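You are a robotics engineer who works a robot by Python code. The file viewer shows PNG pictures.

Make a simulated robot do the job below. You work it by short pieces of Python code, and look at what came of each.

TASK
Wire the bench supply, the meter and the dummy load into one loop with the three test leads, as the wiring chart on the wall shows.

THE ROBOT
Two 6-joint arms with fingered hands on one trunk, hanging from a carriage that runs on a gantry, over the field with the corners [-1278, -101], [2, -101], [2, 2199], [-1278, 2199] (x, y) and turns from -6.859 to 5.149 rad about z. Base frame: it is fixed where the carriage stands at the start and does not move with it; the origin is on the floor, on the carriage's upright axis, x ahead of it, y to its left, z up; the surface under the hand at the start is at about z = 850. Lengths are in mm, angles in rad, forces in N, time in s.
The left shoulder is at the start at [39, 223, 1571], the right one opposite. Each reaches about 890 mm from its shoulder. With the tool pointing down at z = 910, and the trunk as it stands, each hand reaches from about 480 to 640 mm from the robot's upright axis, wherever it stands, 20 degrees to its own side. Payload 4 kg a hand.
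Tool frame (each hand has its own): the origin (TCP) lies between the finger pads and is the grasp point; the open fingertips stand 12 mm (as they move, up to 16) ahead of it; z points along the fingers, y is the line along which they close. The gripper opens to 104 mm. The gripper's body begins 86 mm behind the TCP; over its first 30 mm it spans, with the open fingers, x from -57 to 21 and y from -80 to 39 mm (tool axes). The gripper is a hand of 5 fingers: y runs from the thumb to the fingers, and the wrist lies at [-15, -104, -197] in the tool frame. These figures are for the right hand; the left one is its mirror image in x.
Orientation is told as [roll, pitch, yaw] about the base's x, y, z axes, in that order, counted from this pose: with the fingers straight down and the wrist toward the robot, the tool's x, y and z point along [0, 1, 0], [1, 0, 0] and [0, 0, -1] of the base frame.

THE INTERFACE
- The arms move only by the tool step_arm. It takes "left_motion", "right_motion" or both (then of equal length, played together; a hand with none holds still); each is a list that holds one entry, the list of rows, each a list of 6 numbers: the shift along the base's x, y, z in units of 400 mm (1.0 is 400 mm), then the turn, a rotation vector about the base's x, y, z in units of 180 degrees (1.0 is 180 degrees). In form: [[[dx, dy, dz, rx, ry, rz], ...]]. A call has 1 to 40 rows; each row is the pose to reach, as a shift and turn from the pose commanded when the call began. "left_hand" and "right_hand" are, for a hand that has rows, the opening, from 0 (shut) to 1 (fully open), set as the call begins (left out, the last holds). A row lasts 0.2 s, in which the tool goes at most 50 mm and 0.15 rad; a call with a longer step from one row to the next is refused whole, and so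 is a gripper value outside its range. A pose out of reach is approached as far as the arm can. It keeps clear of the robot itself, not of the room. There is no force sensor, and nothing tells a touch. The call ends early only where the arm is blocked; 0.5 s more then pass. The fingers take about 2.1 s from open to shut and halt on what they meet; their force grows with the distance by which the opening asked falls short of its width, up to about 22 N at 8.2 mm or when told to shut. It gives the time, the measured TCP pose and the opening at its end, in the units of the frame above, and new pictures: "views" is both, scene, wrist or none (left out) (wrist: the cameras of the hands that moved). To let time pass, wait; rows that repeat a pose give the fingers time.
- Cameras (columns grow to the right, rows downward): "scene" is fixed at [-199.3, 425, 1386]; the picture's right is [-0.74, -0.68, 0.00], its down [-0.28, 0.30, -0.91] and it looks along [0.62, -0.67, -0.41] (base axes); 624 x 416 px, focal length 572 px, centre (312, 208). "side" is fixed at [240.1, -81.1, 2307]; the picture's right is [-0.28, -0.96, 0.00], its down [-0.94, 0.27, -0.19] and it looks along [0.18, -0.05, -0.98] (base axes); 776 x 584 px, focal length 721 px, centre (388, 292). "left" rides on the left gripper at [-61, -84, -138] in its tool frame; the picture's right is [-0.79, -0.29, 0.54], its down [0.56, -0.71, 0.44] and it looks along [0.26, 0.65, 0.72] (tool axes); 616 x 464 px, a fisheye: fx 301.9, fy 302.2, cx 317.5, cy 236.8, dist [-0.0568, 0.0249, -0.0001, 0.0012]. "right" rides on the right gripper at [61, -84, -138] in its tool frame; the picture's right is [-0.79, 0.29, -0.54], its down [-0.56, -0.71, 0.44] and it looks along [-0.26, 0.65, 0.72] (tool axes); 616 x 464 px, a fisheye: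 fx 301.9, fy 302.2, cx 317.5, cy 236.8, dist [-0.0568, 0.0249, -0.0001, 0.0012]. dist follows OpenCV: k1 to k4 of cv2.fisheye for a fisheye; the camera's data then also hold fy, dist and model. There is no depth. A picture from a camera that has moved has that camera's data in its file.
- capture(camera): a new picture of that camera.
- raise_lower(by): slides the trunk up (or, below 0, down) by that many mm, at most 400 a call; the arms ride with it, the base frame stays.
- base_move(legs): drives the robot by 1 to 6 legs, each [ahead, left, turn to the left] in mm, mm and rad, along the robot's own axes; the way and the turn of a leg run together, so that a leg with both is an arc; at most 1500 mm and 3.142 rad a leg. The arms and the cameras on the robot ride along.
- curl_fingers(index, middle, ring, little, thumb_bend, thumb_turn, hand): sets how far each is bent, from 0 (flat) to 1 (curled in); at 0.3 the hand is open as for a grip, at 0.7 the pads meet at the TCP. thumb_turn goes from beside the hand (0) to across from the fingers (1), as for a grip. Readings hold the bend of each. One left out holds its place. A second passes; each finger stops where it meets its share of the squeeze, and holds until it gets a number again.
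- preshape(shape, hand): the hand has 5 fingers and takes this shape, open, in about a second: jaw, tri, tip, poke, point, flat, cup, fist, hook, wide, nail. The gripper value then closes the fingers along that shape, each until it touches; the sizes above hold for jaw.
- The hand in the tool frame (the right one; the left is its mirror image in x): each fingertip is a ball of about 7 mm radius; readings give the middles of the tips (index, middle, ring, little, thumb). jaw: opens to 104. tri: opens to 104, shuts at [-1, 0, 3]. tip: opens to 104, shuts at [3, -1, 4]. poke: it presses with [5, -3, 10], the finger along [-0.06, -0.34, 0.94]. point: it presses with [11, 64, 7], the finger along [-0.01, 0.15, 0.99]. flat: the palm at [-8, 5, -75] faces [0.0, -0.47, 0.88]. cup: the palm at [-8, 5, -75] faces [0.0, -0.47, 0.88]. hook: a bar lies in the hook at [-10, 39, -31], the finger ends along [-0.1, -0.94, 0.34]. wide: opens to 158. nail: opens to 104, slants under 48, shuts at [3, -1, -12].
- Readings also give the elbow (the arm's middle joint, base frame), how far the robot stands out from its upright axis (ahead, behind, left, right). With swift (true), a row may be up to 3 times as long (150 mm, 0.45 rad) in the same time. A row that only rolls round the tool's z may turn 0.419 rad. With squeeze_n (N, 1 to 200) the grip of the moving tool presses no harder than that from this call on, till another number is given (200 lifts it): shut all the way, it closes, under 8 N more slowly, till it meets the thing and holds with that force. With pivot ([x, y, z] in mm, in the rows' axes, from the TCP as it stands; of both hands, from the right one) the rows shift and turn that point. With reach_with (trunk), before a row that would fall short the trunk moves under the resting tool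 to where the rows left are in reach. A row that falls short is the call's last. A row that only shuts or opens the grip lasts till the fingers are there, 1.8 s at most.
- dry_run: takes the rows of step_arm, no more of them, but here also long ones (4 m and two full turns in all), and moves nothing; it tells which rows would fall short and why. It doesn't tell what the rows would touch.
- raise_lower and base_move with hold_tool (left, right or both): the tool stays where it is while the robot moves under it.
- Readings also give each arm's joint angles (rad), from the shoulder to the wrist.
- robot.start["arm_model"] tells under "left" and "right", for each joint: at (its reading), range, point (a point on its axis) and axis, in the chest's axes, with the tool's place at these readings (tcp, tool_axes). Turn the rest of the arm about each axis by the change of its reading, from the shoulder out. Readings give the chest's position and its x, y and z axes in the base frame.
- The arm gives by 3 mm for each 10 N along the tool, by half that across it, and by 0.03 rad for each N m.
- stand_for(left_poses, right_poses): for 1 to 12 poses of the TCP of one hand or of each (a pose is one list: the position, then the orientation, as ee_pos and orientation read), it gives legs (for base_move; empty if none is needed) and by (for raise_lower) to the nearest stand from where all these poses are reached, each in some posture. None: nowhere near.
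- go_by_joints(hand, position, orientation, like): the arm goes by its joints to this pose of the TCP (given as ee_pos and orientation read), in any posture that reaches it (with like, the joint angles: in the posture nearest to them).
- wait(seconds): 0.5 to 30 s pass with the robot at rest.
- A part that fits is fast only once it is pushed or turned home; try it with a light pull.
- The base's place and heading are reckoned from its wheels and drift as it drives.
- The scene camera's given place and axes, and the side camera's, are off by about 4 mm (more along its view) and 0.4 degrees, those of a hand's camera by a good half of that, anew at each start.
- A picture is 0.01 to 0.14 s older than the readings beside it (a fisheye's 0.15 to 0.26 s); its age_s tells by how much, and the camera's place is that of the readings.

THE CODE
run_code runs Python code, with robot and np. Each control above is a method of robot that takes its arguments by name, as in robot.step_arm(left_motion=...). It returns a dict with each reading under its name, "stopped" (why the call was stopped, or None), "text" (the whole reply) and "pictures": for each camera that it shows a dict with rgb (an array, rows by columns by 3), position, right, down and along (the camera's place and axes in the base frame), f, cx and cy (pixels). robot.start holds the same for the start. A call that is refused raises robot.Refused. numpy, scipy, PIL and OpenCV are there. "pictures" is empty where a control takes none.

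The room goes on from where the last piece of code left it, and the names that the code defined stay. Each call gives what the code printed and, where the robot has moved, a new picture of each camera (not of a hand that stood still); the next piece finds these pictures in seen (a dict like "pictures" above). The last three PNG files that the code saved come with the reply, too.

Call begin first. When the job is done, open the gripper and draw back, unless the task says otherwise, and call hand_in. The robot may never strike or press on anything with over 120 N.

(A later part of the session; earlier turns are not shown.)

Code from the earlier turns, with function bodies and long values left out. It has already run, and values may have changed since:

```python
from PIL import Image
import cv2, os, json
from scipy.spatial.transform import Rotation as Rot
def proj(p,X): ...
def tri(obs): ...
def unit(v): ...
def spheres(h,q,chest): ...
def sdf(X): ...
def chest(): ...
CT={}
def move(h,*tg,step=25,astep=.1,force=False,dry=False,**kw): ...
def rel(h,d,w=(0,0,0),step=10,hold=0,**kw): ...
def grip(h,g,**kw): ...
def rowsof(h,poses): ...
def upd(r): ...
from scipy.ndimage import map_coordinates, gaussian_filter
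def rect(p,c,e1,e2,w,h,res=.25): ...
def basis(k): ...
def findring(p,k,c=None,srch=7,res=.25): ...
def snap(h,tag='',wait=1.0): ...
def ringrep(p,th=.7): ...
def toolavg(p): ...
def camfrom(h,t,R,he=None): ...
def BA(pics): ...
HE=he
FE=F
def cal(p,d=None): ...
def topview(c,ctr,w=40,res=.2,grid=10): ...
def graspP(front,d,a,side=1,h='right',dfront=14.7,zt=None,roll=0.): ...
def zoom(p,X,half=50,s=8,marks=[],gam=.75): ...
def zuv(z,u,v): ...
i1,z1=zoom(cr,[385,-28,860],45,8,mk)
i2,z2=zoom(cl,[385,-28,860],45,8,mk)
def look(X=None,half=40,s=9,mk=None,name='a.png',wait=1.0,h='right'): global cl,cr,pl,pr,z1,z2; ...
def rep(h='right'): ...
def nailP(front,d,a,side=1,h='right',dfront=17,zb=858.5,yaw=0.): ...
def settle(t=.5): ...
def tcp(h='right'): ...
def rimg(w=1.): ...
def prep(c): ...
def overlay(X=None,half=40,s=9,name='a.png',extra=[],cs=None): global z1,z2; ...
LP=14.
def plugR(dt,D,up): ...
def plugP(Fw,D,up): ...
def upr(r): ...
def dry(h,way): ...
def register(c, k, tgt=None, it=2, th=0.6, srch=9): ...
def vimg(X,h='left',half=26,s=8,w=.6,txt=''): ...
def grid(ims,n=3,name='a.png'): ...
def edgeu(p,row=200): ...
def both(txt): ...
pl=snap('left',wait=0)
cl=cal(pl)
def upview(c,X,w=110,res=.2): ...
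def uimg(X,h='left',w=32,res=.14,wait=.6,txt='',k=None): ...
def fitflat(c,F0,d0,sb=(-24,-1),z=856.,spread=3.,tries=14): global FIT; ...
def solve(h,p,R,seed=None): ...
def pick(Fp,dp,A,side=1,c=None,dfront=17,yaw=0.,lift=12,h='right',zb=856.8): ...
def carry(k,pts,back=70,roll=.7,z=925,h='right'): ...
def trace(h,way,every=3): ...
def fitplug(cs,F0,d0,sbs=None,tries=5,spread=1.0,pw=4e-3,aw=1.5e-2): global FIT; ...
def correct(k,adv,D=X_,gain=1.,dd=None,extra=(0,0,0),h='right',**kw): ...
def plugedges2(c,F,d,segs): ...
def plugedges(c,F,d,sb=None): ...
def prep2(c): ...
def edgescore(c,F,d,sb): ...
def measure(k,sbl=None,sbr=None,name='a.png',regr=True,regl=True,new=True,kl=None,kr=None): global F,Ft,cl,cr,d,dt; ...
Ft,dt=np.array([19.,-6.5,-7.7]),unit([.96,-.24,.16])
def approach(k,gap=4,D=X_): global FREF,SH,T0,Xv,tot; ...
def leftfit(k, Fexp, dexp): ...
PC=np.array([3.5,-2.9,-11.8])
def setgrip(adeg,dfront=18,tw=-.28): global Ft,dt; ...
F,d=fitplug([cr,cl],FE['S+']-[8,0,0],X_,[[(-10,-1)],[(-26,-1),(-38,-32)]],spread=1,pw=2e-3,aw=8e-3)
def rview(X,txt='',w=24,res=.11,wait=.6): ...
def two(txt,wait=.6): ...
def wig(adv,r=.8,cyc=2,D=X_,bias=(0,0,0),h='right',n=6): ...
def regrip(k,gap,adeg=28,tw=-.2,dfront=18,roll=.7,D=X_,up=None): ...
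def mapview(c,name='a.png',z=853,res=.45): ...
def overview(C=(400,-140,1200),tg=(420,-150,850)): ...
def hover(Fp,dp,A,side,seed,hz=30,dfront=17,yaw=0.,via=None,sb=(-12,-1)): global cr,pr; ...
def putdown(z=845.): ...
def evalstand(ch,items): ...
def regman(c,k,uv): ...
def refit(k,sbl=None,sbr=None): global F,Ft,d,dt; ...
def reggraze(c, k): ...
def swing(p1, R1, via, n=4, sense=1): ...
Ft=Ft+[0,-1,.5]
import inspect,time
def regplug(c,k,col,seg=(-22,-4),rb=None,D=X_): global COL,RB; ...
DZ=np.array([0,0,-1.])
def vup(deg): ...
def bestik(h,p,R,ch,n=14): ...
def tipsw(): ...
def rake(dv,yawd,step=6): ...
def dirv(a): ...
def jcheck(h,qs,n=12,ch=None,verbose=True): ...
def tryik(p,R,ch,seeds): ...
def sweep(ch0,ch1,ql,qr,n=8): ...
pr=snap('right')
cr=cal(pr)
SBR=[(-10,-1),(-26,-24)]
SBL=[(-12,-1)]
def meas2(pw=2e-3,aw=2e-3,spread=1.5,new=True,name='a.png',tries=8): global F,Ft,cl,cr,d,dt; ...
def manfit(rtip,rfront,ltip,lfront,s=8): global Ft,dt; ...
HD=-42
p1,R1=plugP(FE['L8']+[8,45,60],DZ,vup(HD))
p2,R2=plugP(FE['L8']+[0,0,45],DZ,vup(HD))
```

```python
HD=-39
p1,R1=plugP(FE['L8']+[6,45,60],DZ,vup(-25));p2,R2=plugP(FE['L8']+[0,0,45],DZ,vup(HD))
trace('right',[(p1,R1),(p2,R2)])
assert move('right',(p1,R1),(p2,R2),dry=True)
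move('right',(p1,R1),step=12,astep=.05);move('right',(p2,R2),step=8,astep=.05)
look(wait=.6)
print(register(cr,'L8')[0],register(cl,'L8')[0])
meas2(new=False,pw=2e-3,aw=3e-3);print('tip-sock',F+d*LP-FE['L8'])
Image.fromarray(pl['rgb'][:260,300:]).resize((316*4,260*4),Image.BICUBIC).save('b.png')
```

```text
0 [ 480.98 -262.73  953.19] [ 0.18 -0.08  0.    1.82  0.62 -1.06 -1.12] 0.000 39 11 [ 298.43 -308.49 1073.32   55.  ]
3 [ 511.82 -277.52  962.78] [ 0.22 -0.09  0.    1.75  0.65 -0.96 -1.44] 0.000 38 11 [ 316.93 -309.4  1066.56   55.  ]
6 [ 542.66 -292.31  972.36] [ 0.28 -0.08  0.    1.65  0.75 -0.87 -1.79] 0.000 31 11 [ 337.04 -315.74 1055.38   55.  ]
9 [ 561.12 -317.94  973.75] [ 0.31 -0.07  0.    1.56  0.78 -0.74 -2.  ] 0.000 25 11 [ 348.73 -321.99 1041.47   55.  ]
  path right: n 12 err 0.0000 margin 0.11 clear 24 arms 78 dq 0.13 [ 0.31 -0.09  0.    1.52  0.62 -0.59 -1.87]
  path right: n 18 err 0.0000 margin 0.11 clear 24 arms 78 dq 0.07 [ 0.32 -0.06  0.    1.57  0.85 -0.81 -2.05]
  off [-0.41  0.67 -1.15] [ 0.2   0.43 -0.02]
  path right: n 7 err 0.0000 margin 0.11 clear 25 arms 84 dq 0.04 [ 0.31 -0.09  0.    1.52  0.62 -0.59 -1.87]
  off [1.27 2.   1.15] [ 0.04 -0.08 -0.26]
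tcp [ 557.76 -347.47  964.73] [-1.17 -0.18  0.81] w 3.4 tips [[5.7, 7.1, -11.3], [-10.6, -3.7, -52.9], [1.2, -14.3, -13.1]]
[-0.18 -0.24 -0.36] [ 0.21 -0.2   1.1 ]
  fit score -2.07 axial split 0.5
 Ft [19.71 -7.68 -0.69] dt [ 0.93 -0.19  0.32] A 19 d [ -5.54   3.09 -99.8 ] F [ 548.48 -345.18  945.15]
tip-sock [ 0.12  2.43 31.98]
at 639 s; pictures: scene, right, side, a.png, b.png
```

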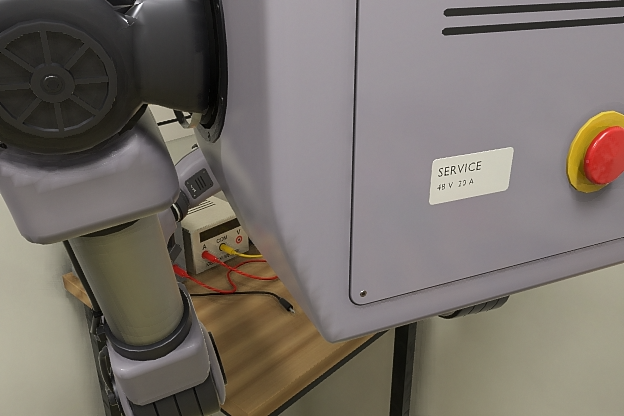

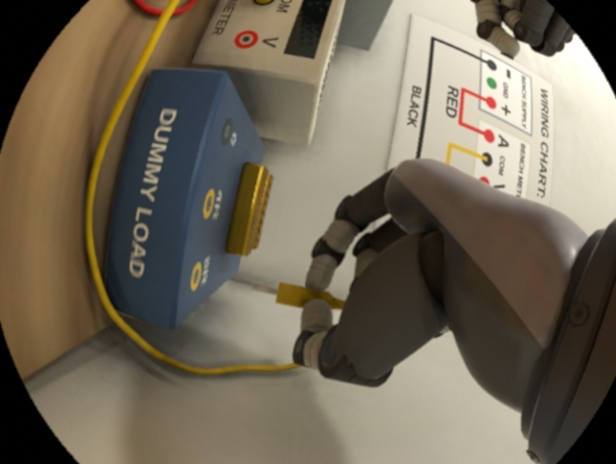

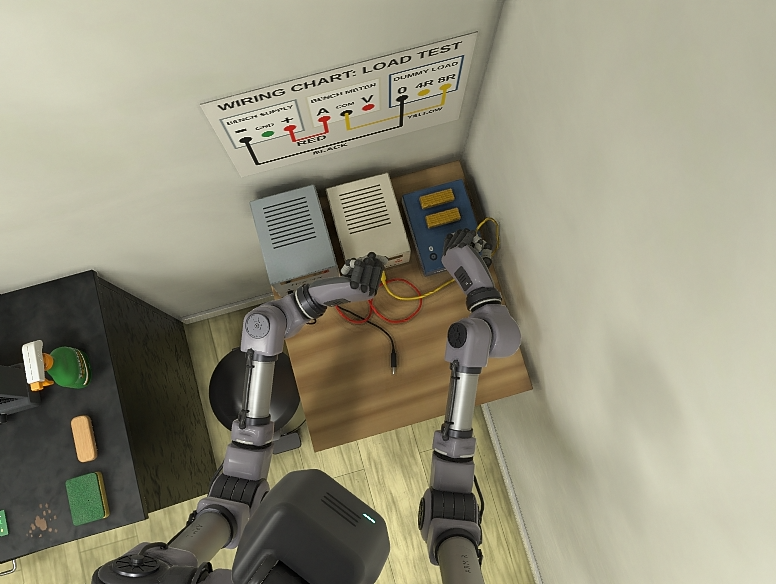

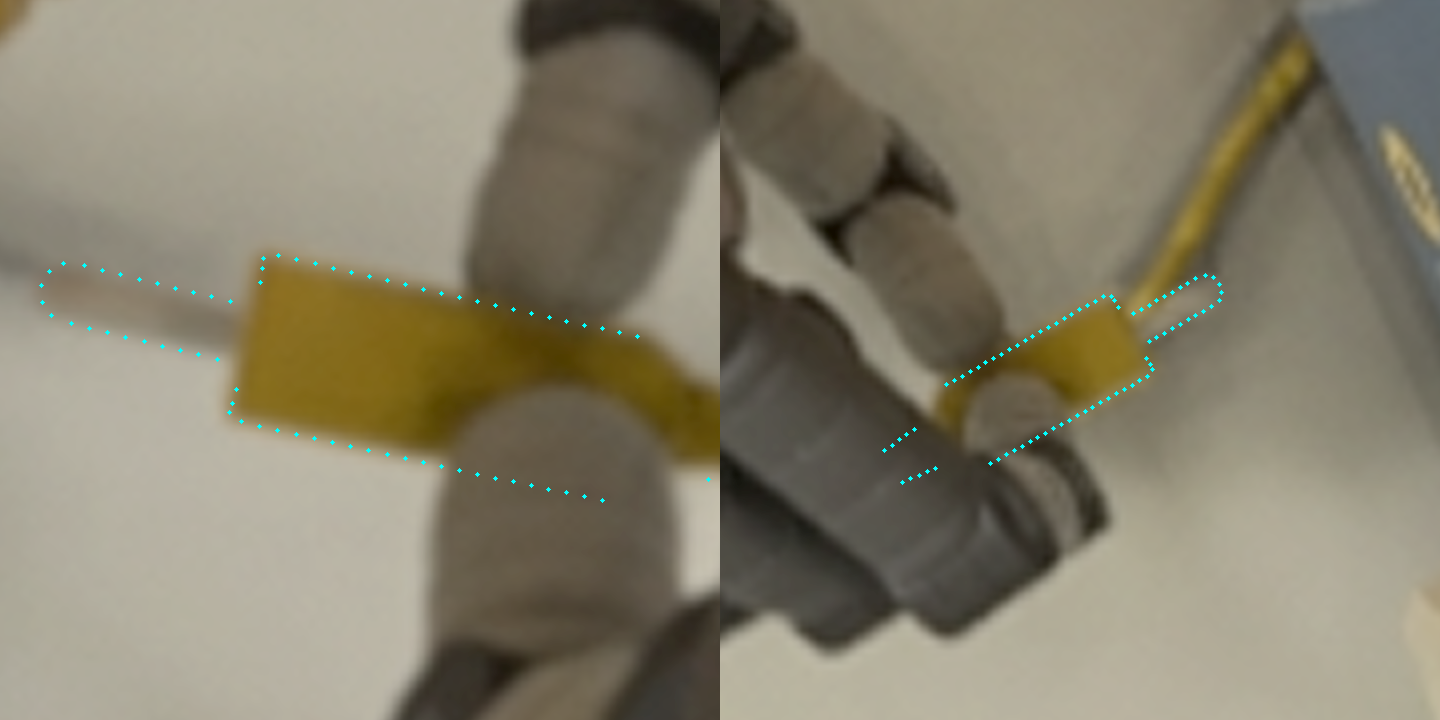

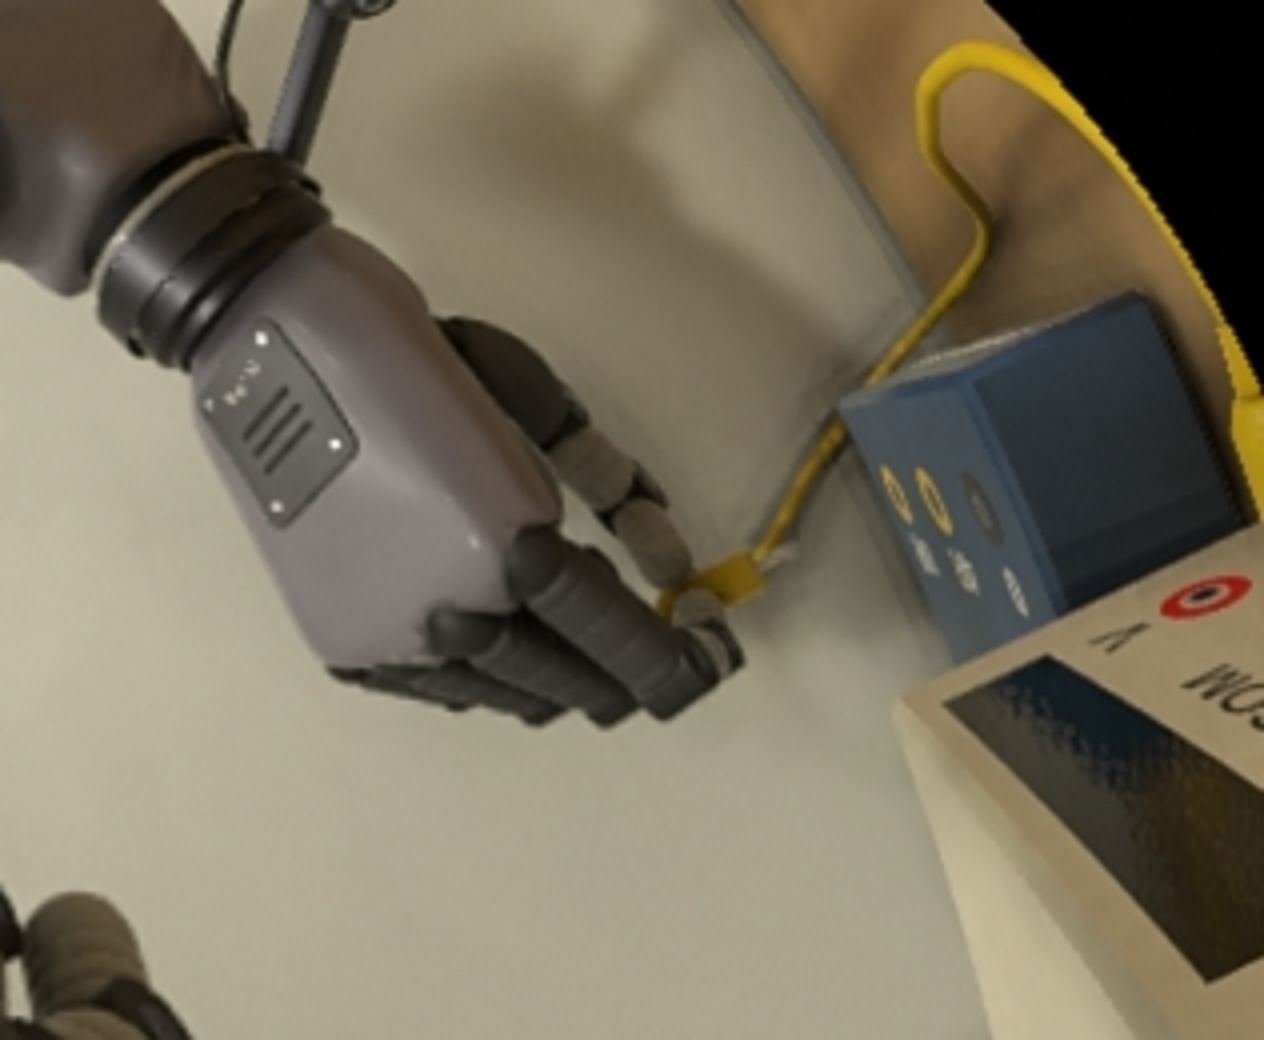

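```python
DAX=DZ
def vmeas(k,name='a.png'):
    look(wait=.6)
    rr=register(cr,k,srch=12);rl=register(cl,k);print(' reg',rr[0],rr[1] and round(rr[1]['score'],2),rl[0],rl[1] and round(rl[1]['score'],2))
    meas2(new=False,pw=2e-3,aw=5e-3,spread=1.0,tries=6);print(' tip-sock',F+d*LP-FE[k],' pinch off',Ft-dt*((Ft-PC)@dt)-PC)
    overlay(X=(F+FE[k])/2+[0,0,4],name=name,half=45,s=8,extra=[FE[k]+[0,0,j] for j in(0,10,20,30)])
correct('L8',24,D=DZ);vmeas('L8')
```

```text
corr shift [ -1.96  -1.41 -23.43] rot [-1.77 -3.17 -0.  ]
tcp [ 555.3  -351.53  939.36] [-1.24 -0.19  0.82] w 3.2 tips [[5.7, 5.7, -10.5], [-10.6, -3.7, -52.9], [0.9, -14.1, -12.1]]
 reg None 0.57 [ 0.45 -0.19  1.21] 0.74
  fit score -2.01 axial split -0.6
 Ft [19.15 -7.85  0.33] dt [ 0.92 -0.21  0.34] A 20 d [ -0.35  -2.81 -99.96] F [ 548.05 -350.55  920.32]
 tip-sock [ 0.41 -3.76  7.12]  pinch off [-2.23 -0.78  5.58]
at 641 s; pictures: scene, right, side, a.png
```

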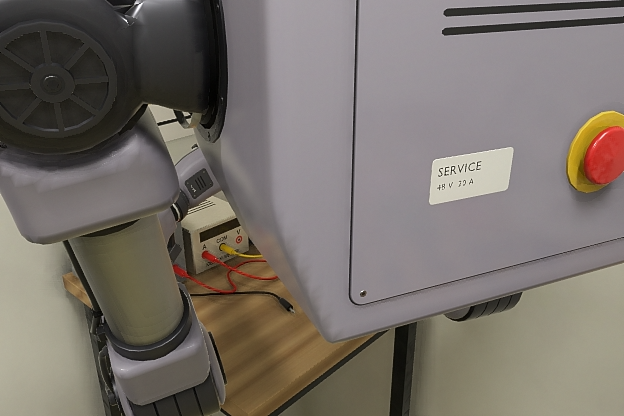

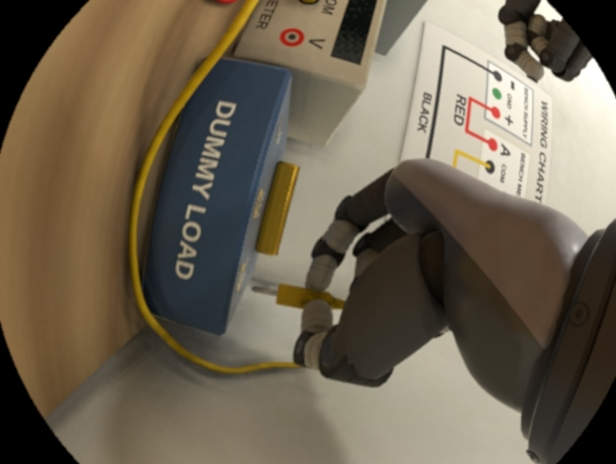

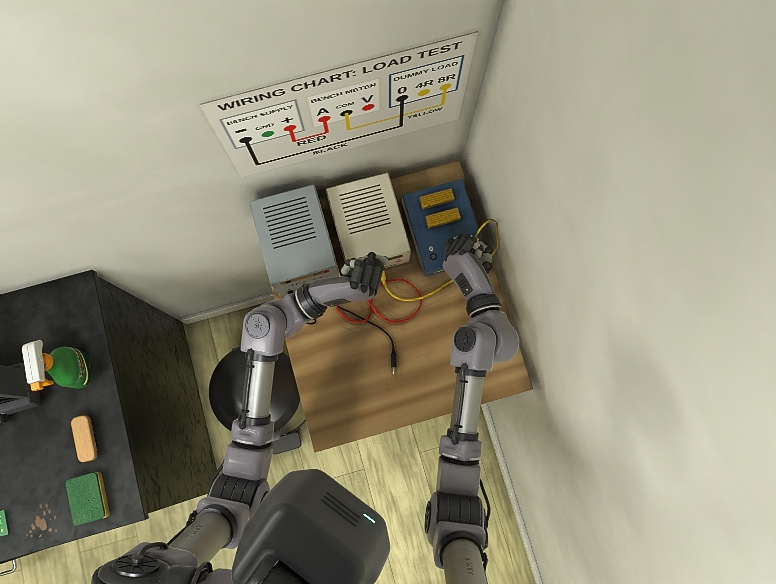

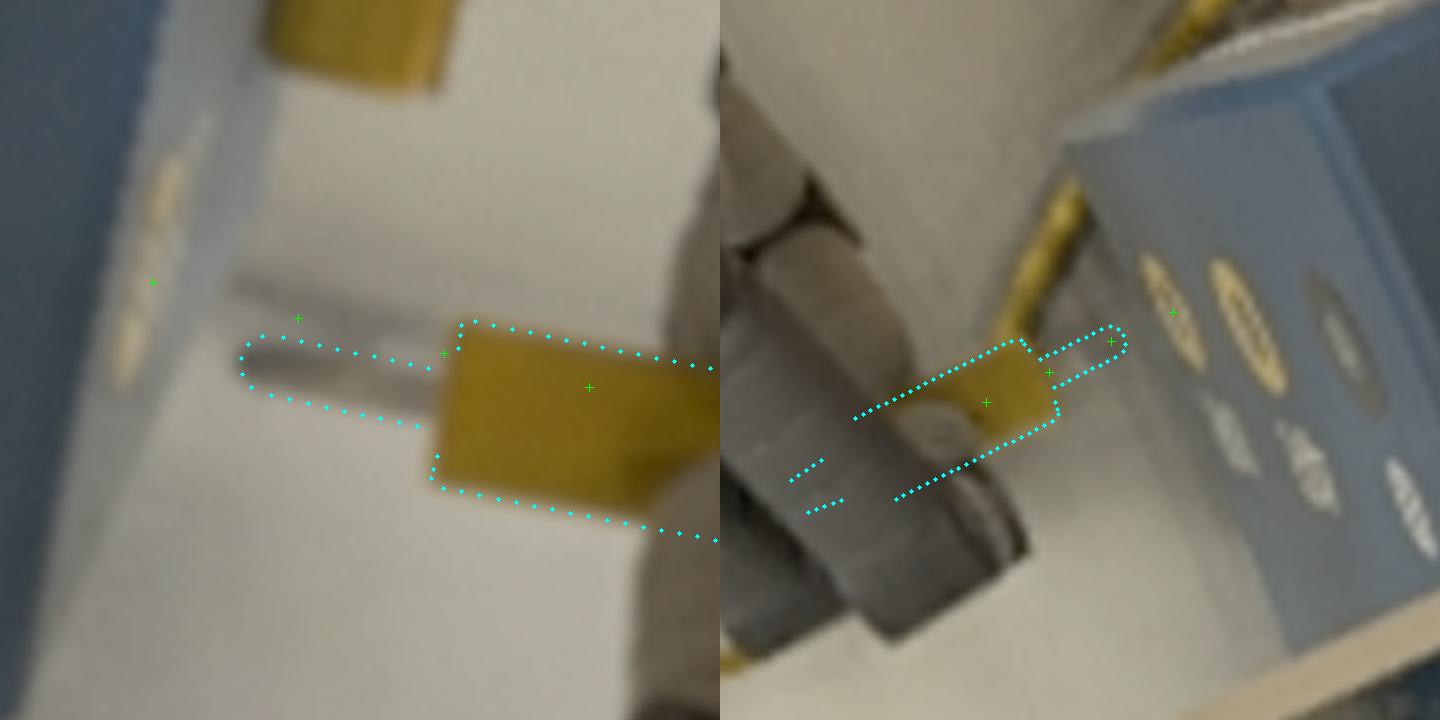

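```python
def ringuv(c,k,w=16):
    # centroid of the yellow ring seen edge-on
    uv=proj(c,FE[k]);v=unit(FE[k]-c['position']);e1=unit(np.cross(v,[0,0,1]));e2=np.cross(v,e1)
    im=rect(c,FE[k],e1,e2,w,4,.1).astype(float);ye=im[...,:2].mean(2)-im[...,2];ye=np.maximum(ye-np.percentile(ye,50),0)
    pr_=gaussian_filter(ye.sum(0),3);th=pr_.max()*.3;idx=np.where(pr_>th)[0];a=(idx[0]+idx[-1])/2*.1-w
    rows=ye[:,idx[0]:idx[-1]].sum(1);b=(rows*np.arange(len(rows))).sum()/rows.sum()*.1-4
    print('  ring width %.1f at %.2f %.2f'%((idx[-1]-idx[0])*.1,a,b));return proj(c,FE[k]+e1*a+e2*b)
regman(cr,'L8',ringuv(cr,'L8'));meas2(new=False,pw=2e-3,aw=5e-3,spread=.7,tries=4);print(F+d*LP-FE['L8'])
correct('L8',4.5,D=DZ,gain=.7)
look(wait=.6);regman(cr,'L8',ringuv(cr,'L8'));print(register(cl,'L8')[0])
meas2(new=False,pw=2e-3,aw=5e-3,spread=.7,tries=5);print(F+d*LP-FE['L8'],Ft-dt*((Ft-PC)@dt)-PC)
overlay(X=(F+FE['L8'])/2+[0,0,4],half=45,s=8,extra=[FE['L8']+[0,0,j] for j in(0,10,20,30)])
```

```text
ring width 24.4 at 3.80 -0.30
  manual reg [ 1.    3.67 -0.31]
  fit score -1.98 axial split -1.5
 Ft [19.49 -8.52 -0.9 ] dt [ 0.92 -0.22  0.33] A 20 d [ -1.04  -2.58 -99.96] F [ 547.66 -346.51  920.41]
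[-0.07  0.32  7.22]
  corr shift [-0.17 -0.92 -4.46] rot [ 1.03 -0.42  0.  ]
tcp [ 556.2  -351.16  935.61] [-1.22 -0.21  0.82] w 3.2 tips [[5.7, 5.7, -10.5], [-10.6, -3.7, -52.9], [0.9, -14.1, -12.1]]
  ring width 25.1 at 3.45 -0.82
  manual reg [ 0.89  3.33 -0.82]
[ 0.33 -0.21  1.24]
  fit score -1.99 axial split -2.0
 Ft [19.75 -9.25 -1.97] dt [ 0.92 -0.22  0.33] A 20 d [ -1.18  -0.49 -99.99] F [ 547.18 -345.9   916.36]
[-0.57  1.22  3.17] [-1.72 -2.09  3.43]
at 642 s; pictures: scene, right, side, a.png
```

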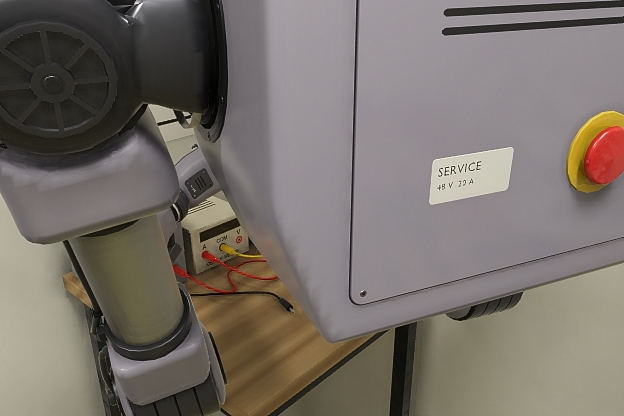

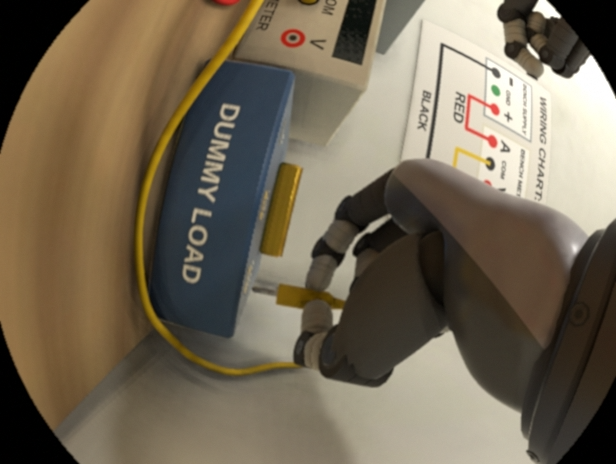

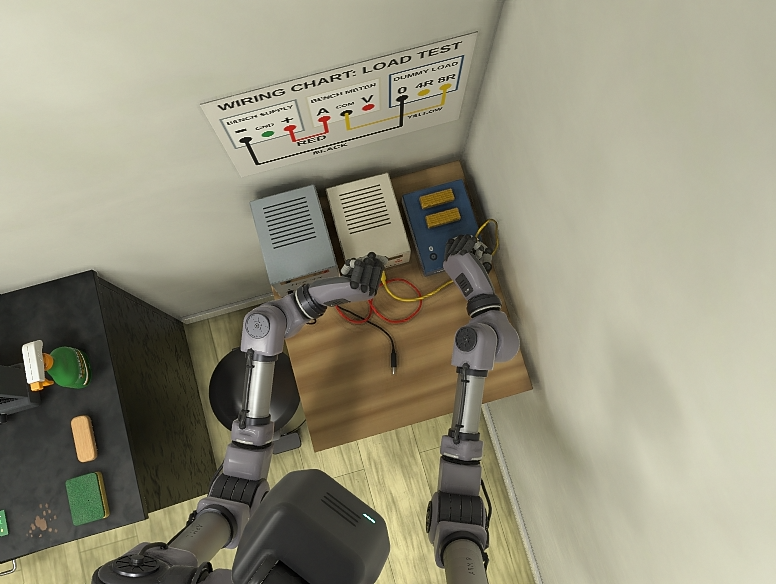

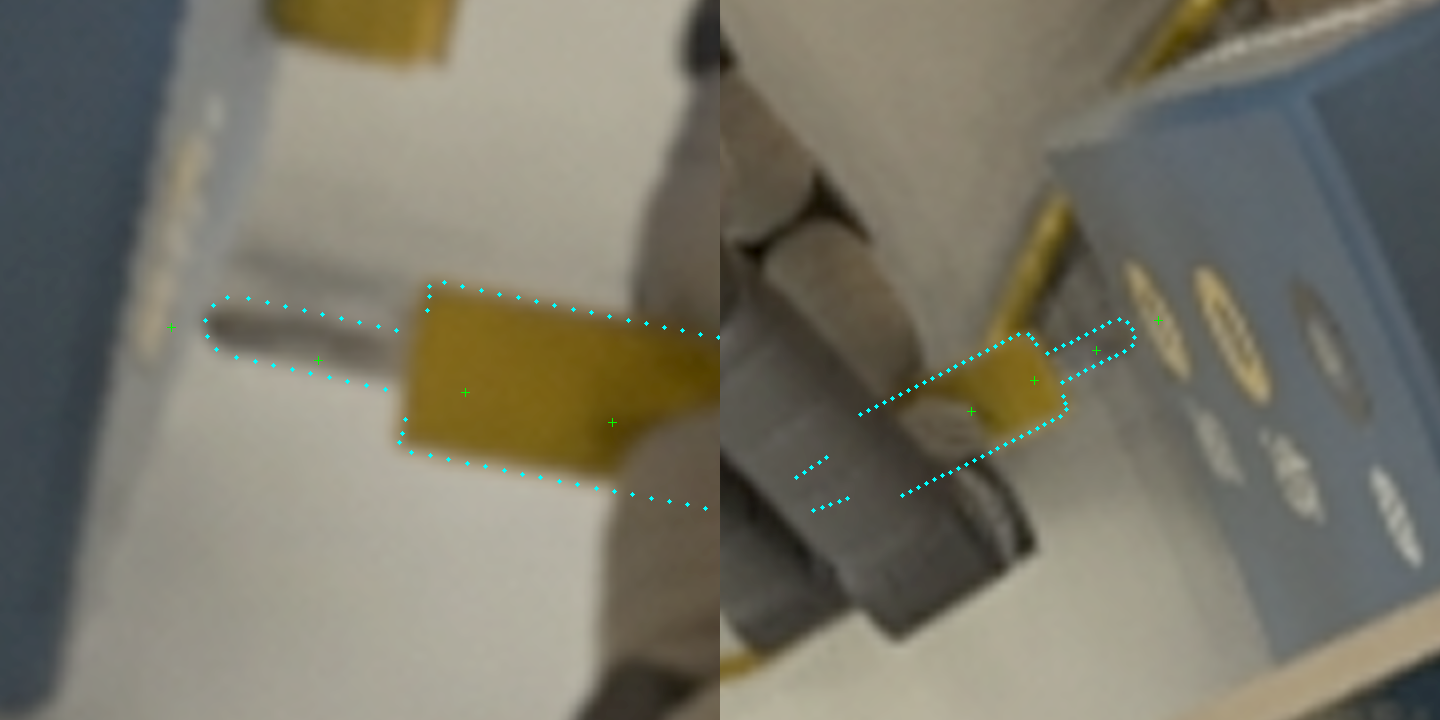

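```python
uvr=np.array(z1[:2])+np.array([171,248])/8
regman(cr,'L8',uvr);meas2(new=False,pw=2e-3,aw=5e-3,spread=.7,tries=5);print(F+d*LP-FE['L8'])
correct('L8',0.3,D=DZ,gain=.5)
look(wait=.6);print(register(cl,'L8')[0])
def edgeview(c,k,w=16,h=6,res=.05):
    v=unit(FE[k]-c['position']);e1=unit(np.cross(v,[0,0,1]));e2=np.cross(v,e1)
    im=rect(c,FE[k]+[0,0,8],e1,e2,w,14,res);im=np.clip((im-60.)*2,0,255).astype(np.uint8)
    for j in range(-w,w+1,2):cv2.line(im,(int((w+j)/res),im.shape[0]-(20 if j==0 else 8)),(int((w+j)/res),im.shape[0]),(0,255,255),1)
    return im
Image.fromarray(np.hstack([edgeview(cr,'L8'),edgeview(cl,'L8')])).save('a.png')
```

```text
manual reg [-1.18 -5.02  1.08]
  fit score -2.03 axial split 0.2
 Ft [19.04 -8.32 -0.52] dt [ 0.92 -0.23  0.31] A 19 d [ -3.19   0.02 -99.95] F [ 547.75 -351.37  916.71]
[-0.28 -4.18  3.51]
  corr shift [-0.25  4.19 -0.17] rot [-0.01 -0.91 -0.  ]
tcp [ 555.69 -348.42  936.43] [-1.24 -0.22  0.82] w 3.2 tips [[5.7, 5.7, -10.5], [-10.6, -3.7, -52.9], [0.9, -14.1, -12.1]]
[ 0.33 -0.2   1.2 ]
at 643 s; pictures: scene, right, side, a.png
```

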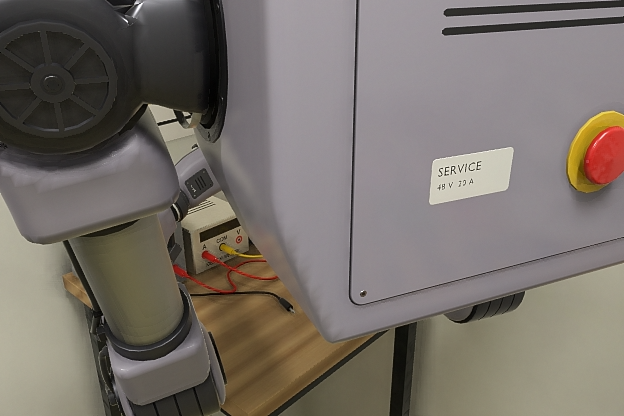

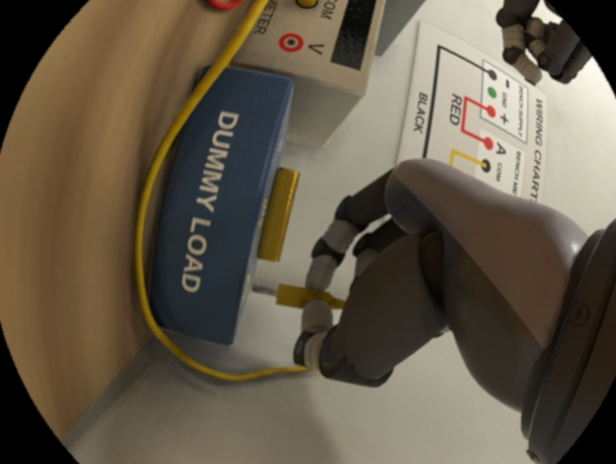

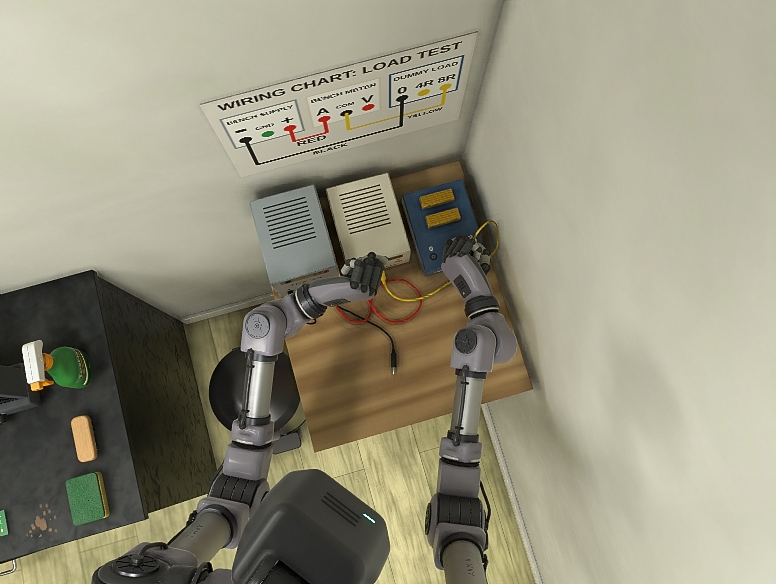

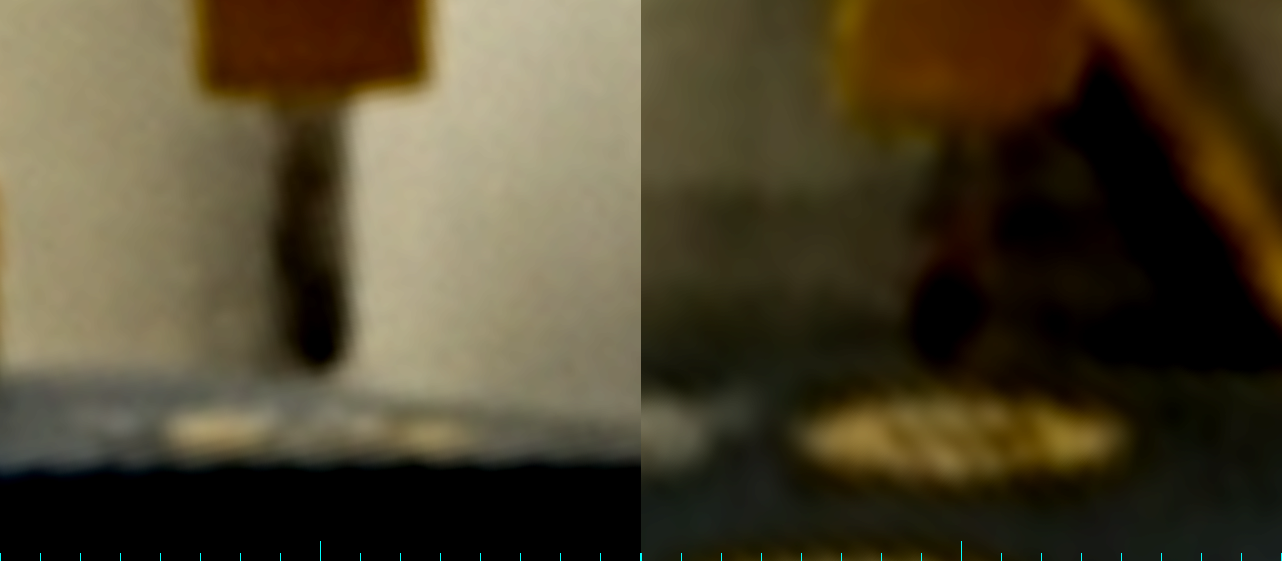

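```python
SH=cl['position']-cal(pl)['position']
def ev(k,txt,wait=.6,res=.08):
    global pr,pl,cr,cl
    pr=snap('right',wait=wait);pl=snap('left',wait=0);cr,cl=cal(pr),cal(pl);cl['position']=cl['position']+SH;out=[]
    for c in(cr,cl):
        X=FE[k]+[0,0,15];v=unit(X-c['position']);e1=unit(np.cross(v,[0,0,1]));e2=np.cross(v,e1)
        im=rect(c,X,e1,e2,17,21,res);out.append(np.clip(255*(im/255.)**.8*1.35-25,0,255).astype(np.uint8))
    im=np.vstack(out);cv2.putText(im,txt,(5,20),0,.6,(0,255,255),2);rep();return im
rel('right',[0,0,-3.2],step=1.6);ims=[ev('L8','0')]
rel('right',[0,0,-2.5],step=1.3);ims.append(ev('L8','2.5'))
wig(2.,r=.5,cyc=1,D=DZ);ims.append(ev('L8','4.5'))
Image.fromarray(np.hstack(ims)).save('a.png')
```

```text
[555.2, -347.1, 933.2] [-1.238, -0.22, 0.824] w 3.3 [[5.7, 5.7, -10.5], [-10.6, -3.7, -52.9], [0.9, -14.1, -12.1]]
[554.9, -348.1, 930.9] [-1.238, -0.22, 0.824] w 3.3 [[5.7, 5.7, -10.5], [-10.6, -3.7, -52.9], [0.9, -14.1, -12.1]]
[555.3, -347.1, 928.5] [-1.236, -0.22, 0.824] w 2.7 [[5.7, 5.7, -10.5], [-10.6, -3.7, -52.9], [0.0, -14.6, -13.1]]
at 648 s; pictures: scene, right, side, a.png
```

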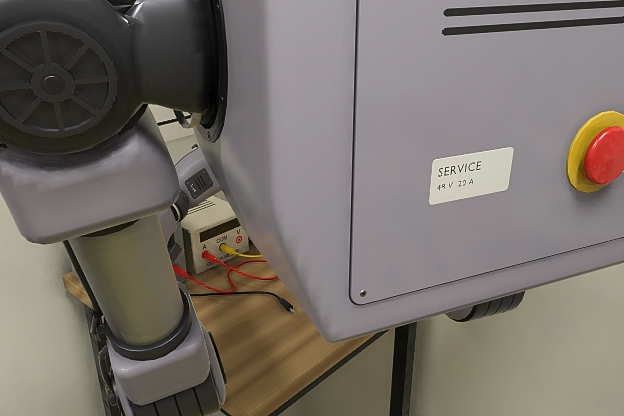

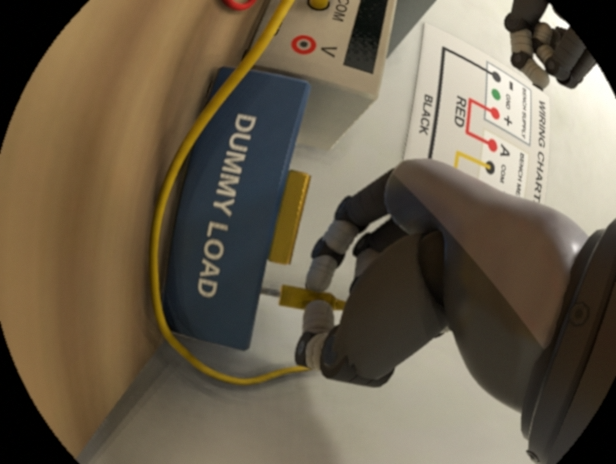

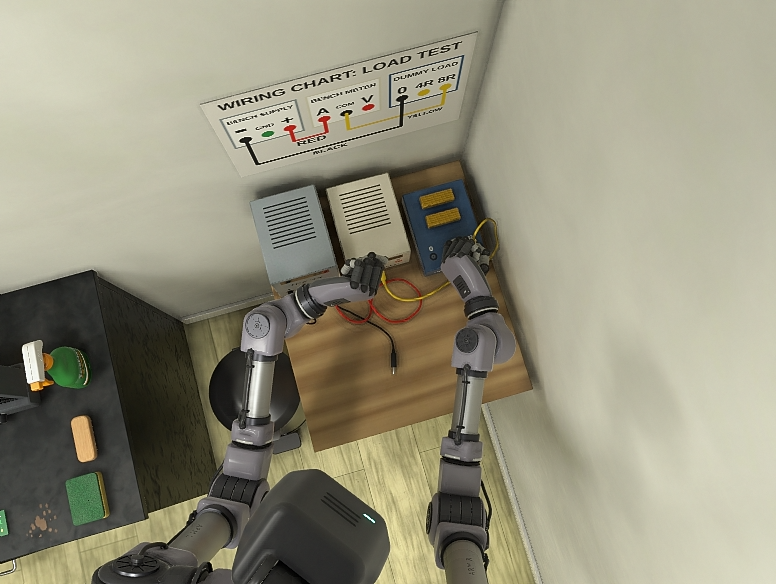

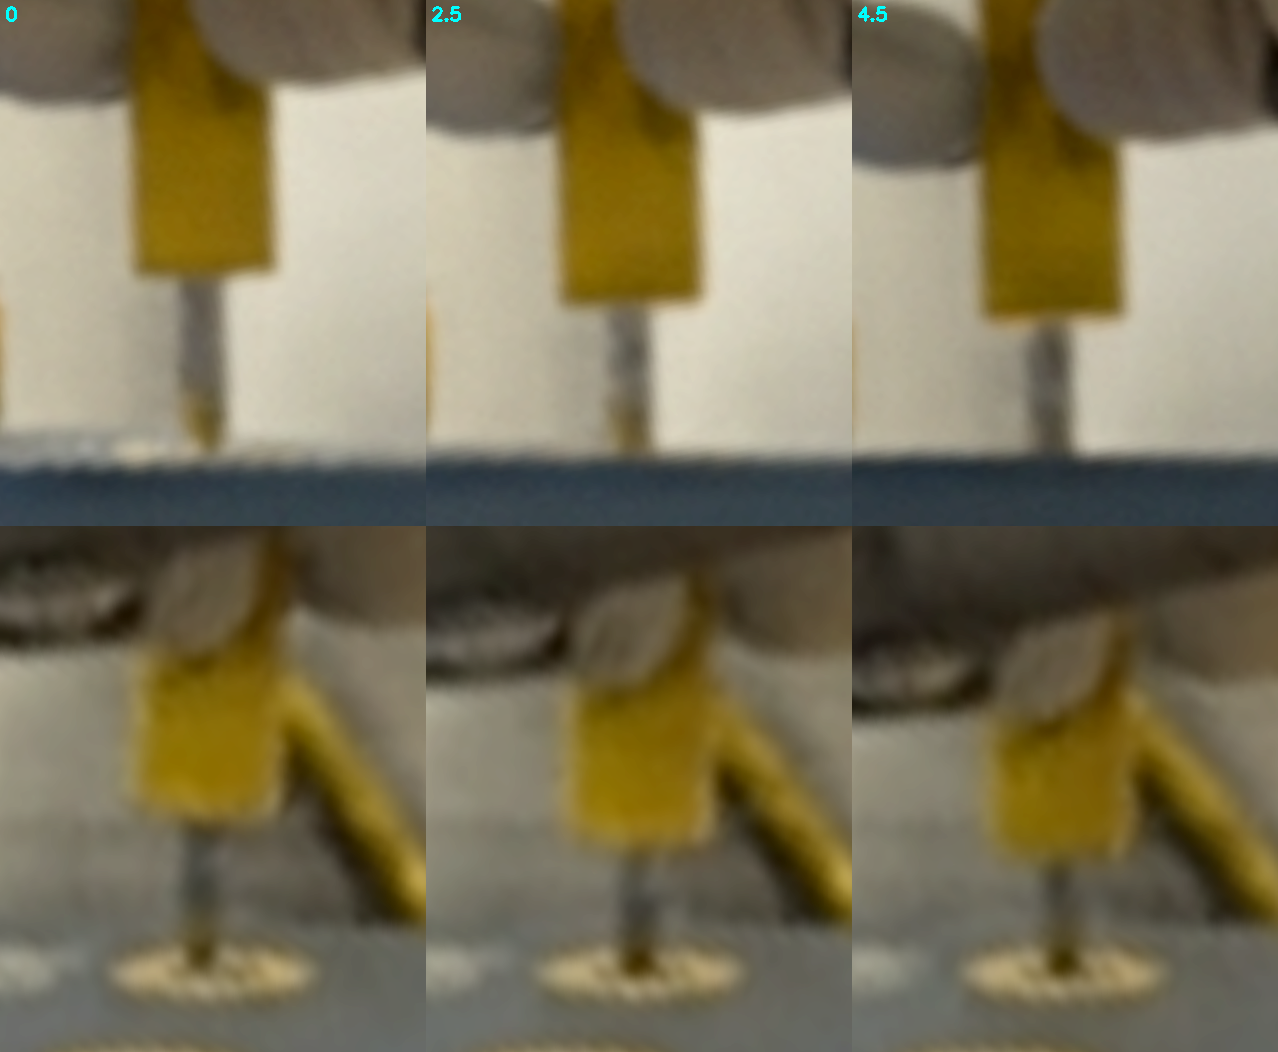

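```python
grip('right',0.0,squeeze_n=15);ims=[ev('L8','sq',wait=.5)]
wig(5.,r=.6,cyc=1,D=DZ);ims.append(ev('L8','9.5',wait=.5))
Image.fromarray(np.hstack(ims)).save('a.png')
```

```text
[555.1, -347.2, 928.5] [-1.238, -0.22, 0.824] w 2.5 [[5.7, 5.7, -10.5], [-9.2, -2.9, -57.8], [-0.4, -14.1, -11.7]]
[555.7, -348.0, 925.1] [-1.238, -0.22, 0.824] w 1.9 [[5.7, 5.7, -10.5], [-10.0, -2.3, -58.8], [-0.2, -13.2, -13.1]]
at 652 s; pictures: scene, right, side, a.png
```

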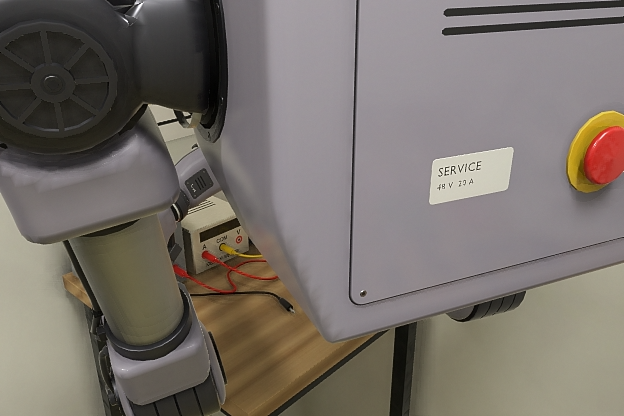

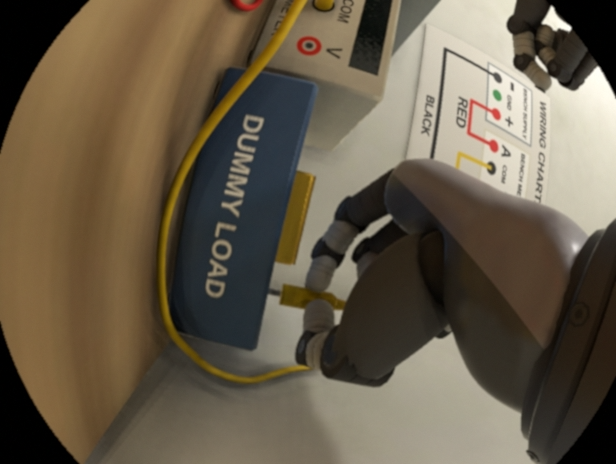

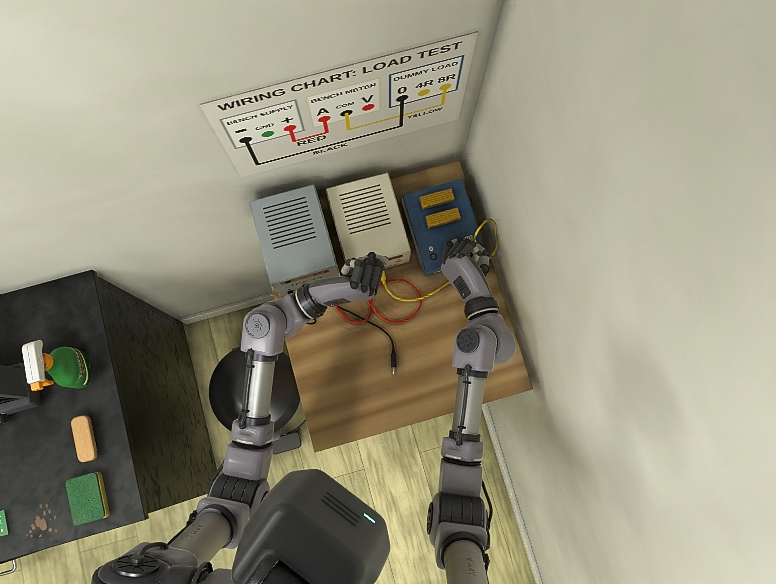

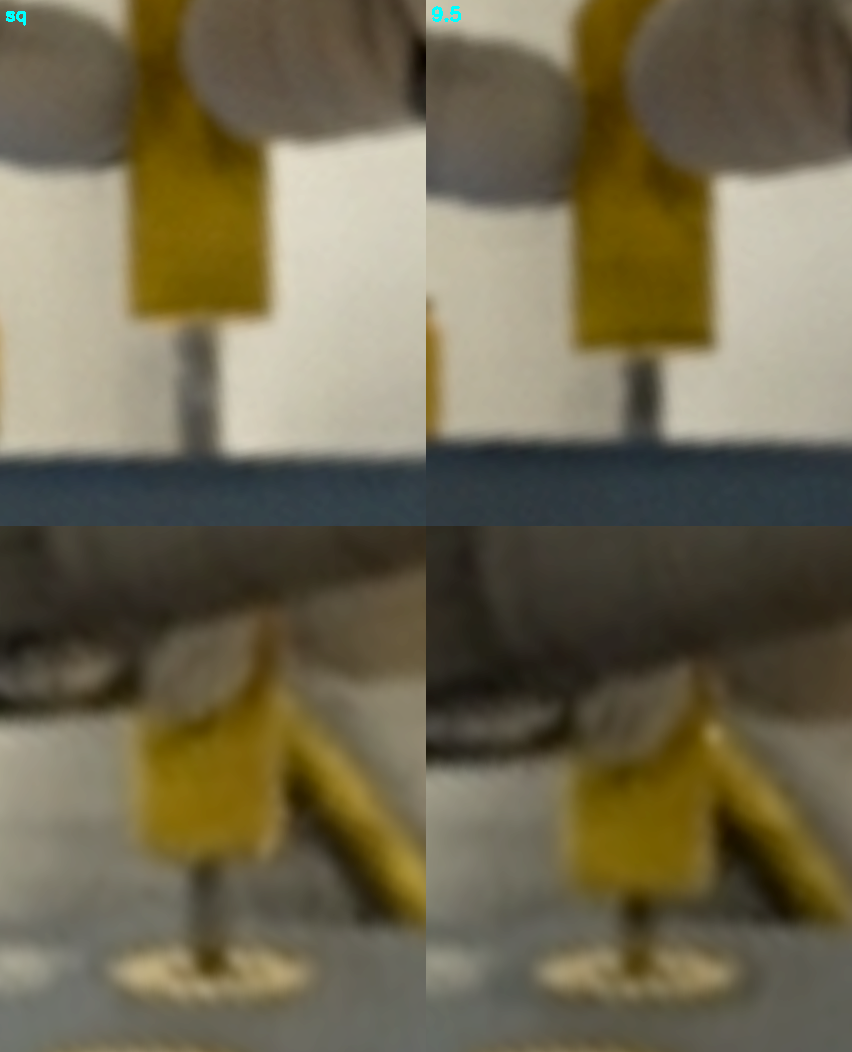

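```python
wig(4.5,r=.6,cyc=1,D=DZ);ims=[ev('L8','14',wait=.5)]
wig(3.5,r=.6,cyc=1,D=DZ);ims.append(ev('L8','17.5',wait=.5))
Image.fromarray(np.hstack(ims)).save('a.png')
```

```text
[554.8, -347.2, 920.4] [-1.24, -0.22, 0.824] w 1.7 [[6.0, 6.3, -9.8], [-10.0, -2.3, -58.8], [-0.2, -13.2, -13.1]]
[555.3, -348.8, 918.7] [-1.24, -0.221, 0.822] w 2.2 [[6.3, 6.2, -10.7], [-10.0, -2.3, -58.8], [-0.2, -13.2, -13.1]]
at 656 s; pictures: scene, right, side, a.png
```

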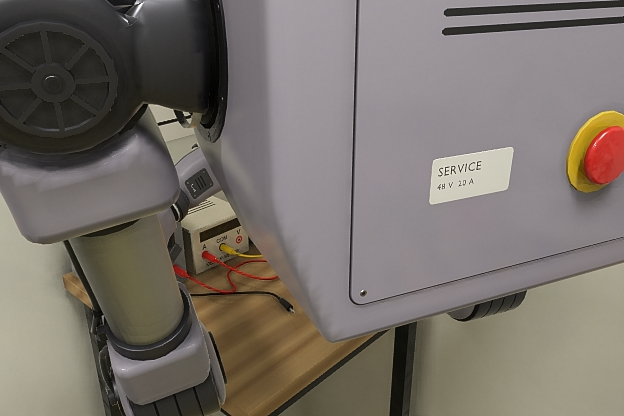

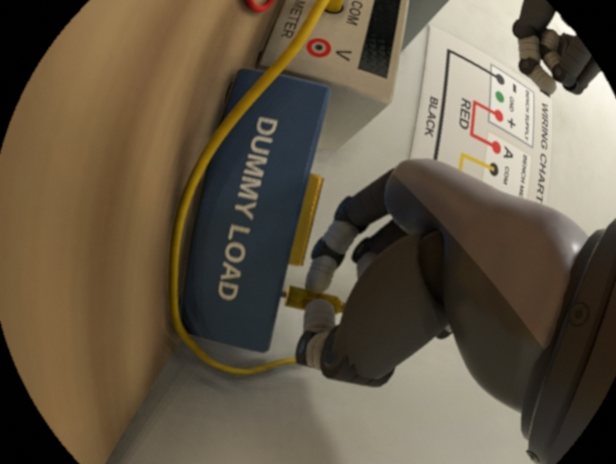

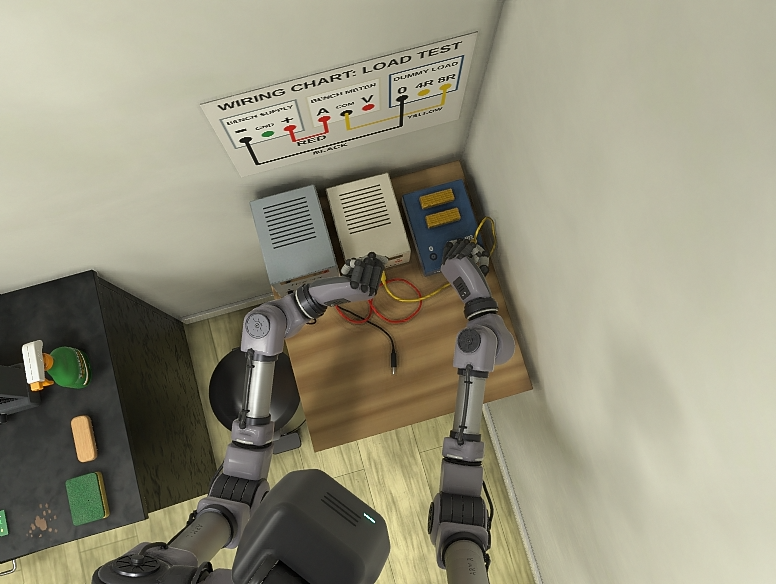

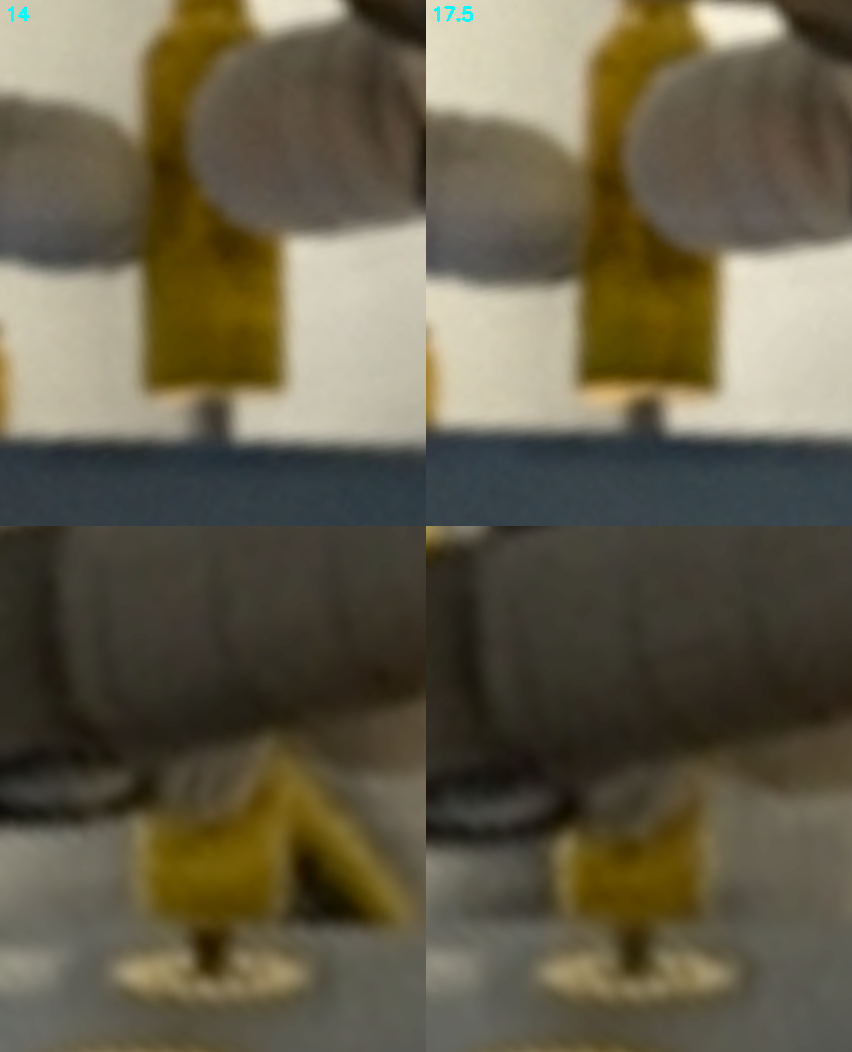

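```python
rel('right',[0,0,3.5],step=2);grip('right',0.2);settle(.5)
ims=[ev('L8','open',wait=0)]
setgrip(25,21,-.37);pg,Rg=plugP(FE['L8']+[0,.5,4.5],DZ,vup(-41));t,R=tcp();print(pg-t,np.degrees(Rot.from_matrix(Rg@R.T).as_rotvec()))
q=solve('right',pg-[0,0,5],Rg);L=spheres('right',q,chest());print(q,np.round(sdf(L[:,:3])-L[:,3]))
Image.fromarray(np.hstack(ims)).save('a.png')
```

```text
[553.9, -346.5, 917.8] [-1.239, -0.218, 0.823] w 21.5 [[6.9, 17.2, -12.0], [-10.3, -3.2, -46.8], [1.3, -19.2, -13.7]]
[ 3.71 -6.99  5.72] [10.49 -2.76 -6.16]
[ 0.29 -0.07  0.    1.37  0.91 -0.33 -1.98] [215. 205. 196. 177. 182. 110. 122. 111. 111.  84.  77.  40.  48.  42.  36.  16.  37.]
at 659 s; pictures: scene, right, side, a.png
```

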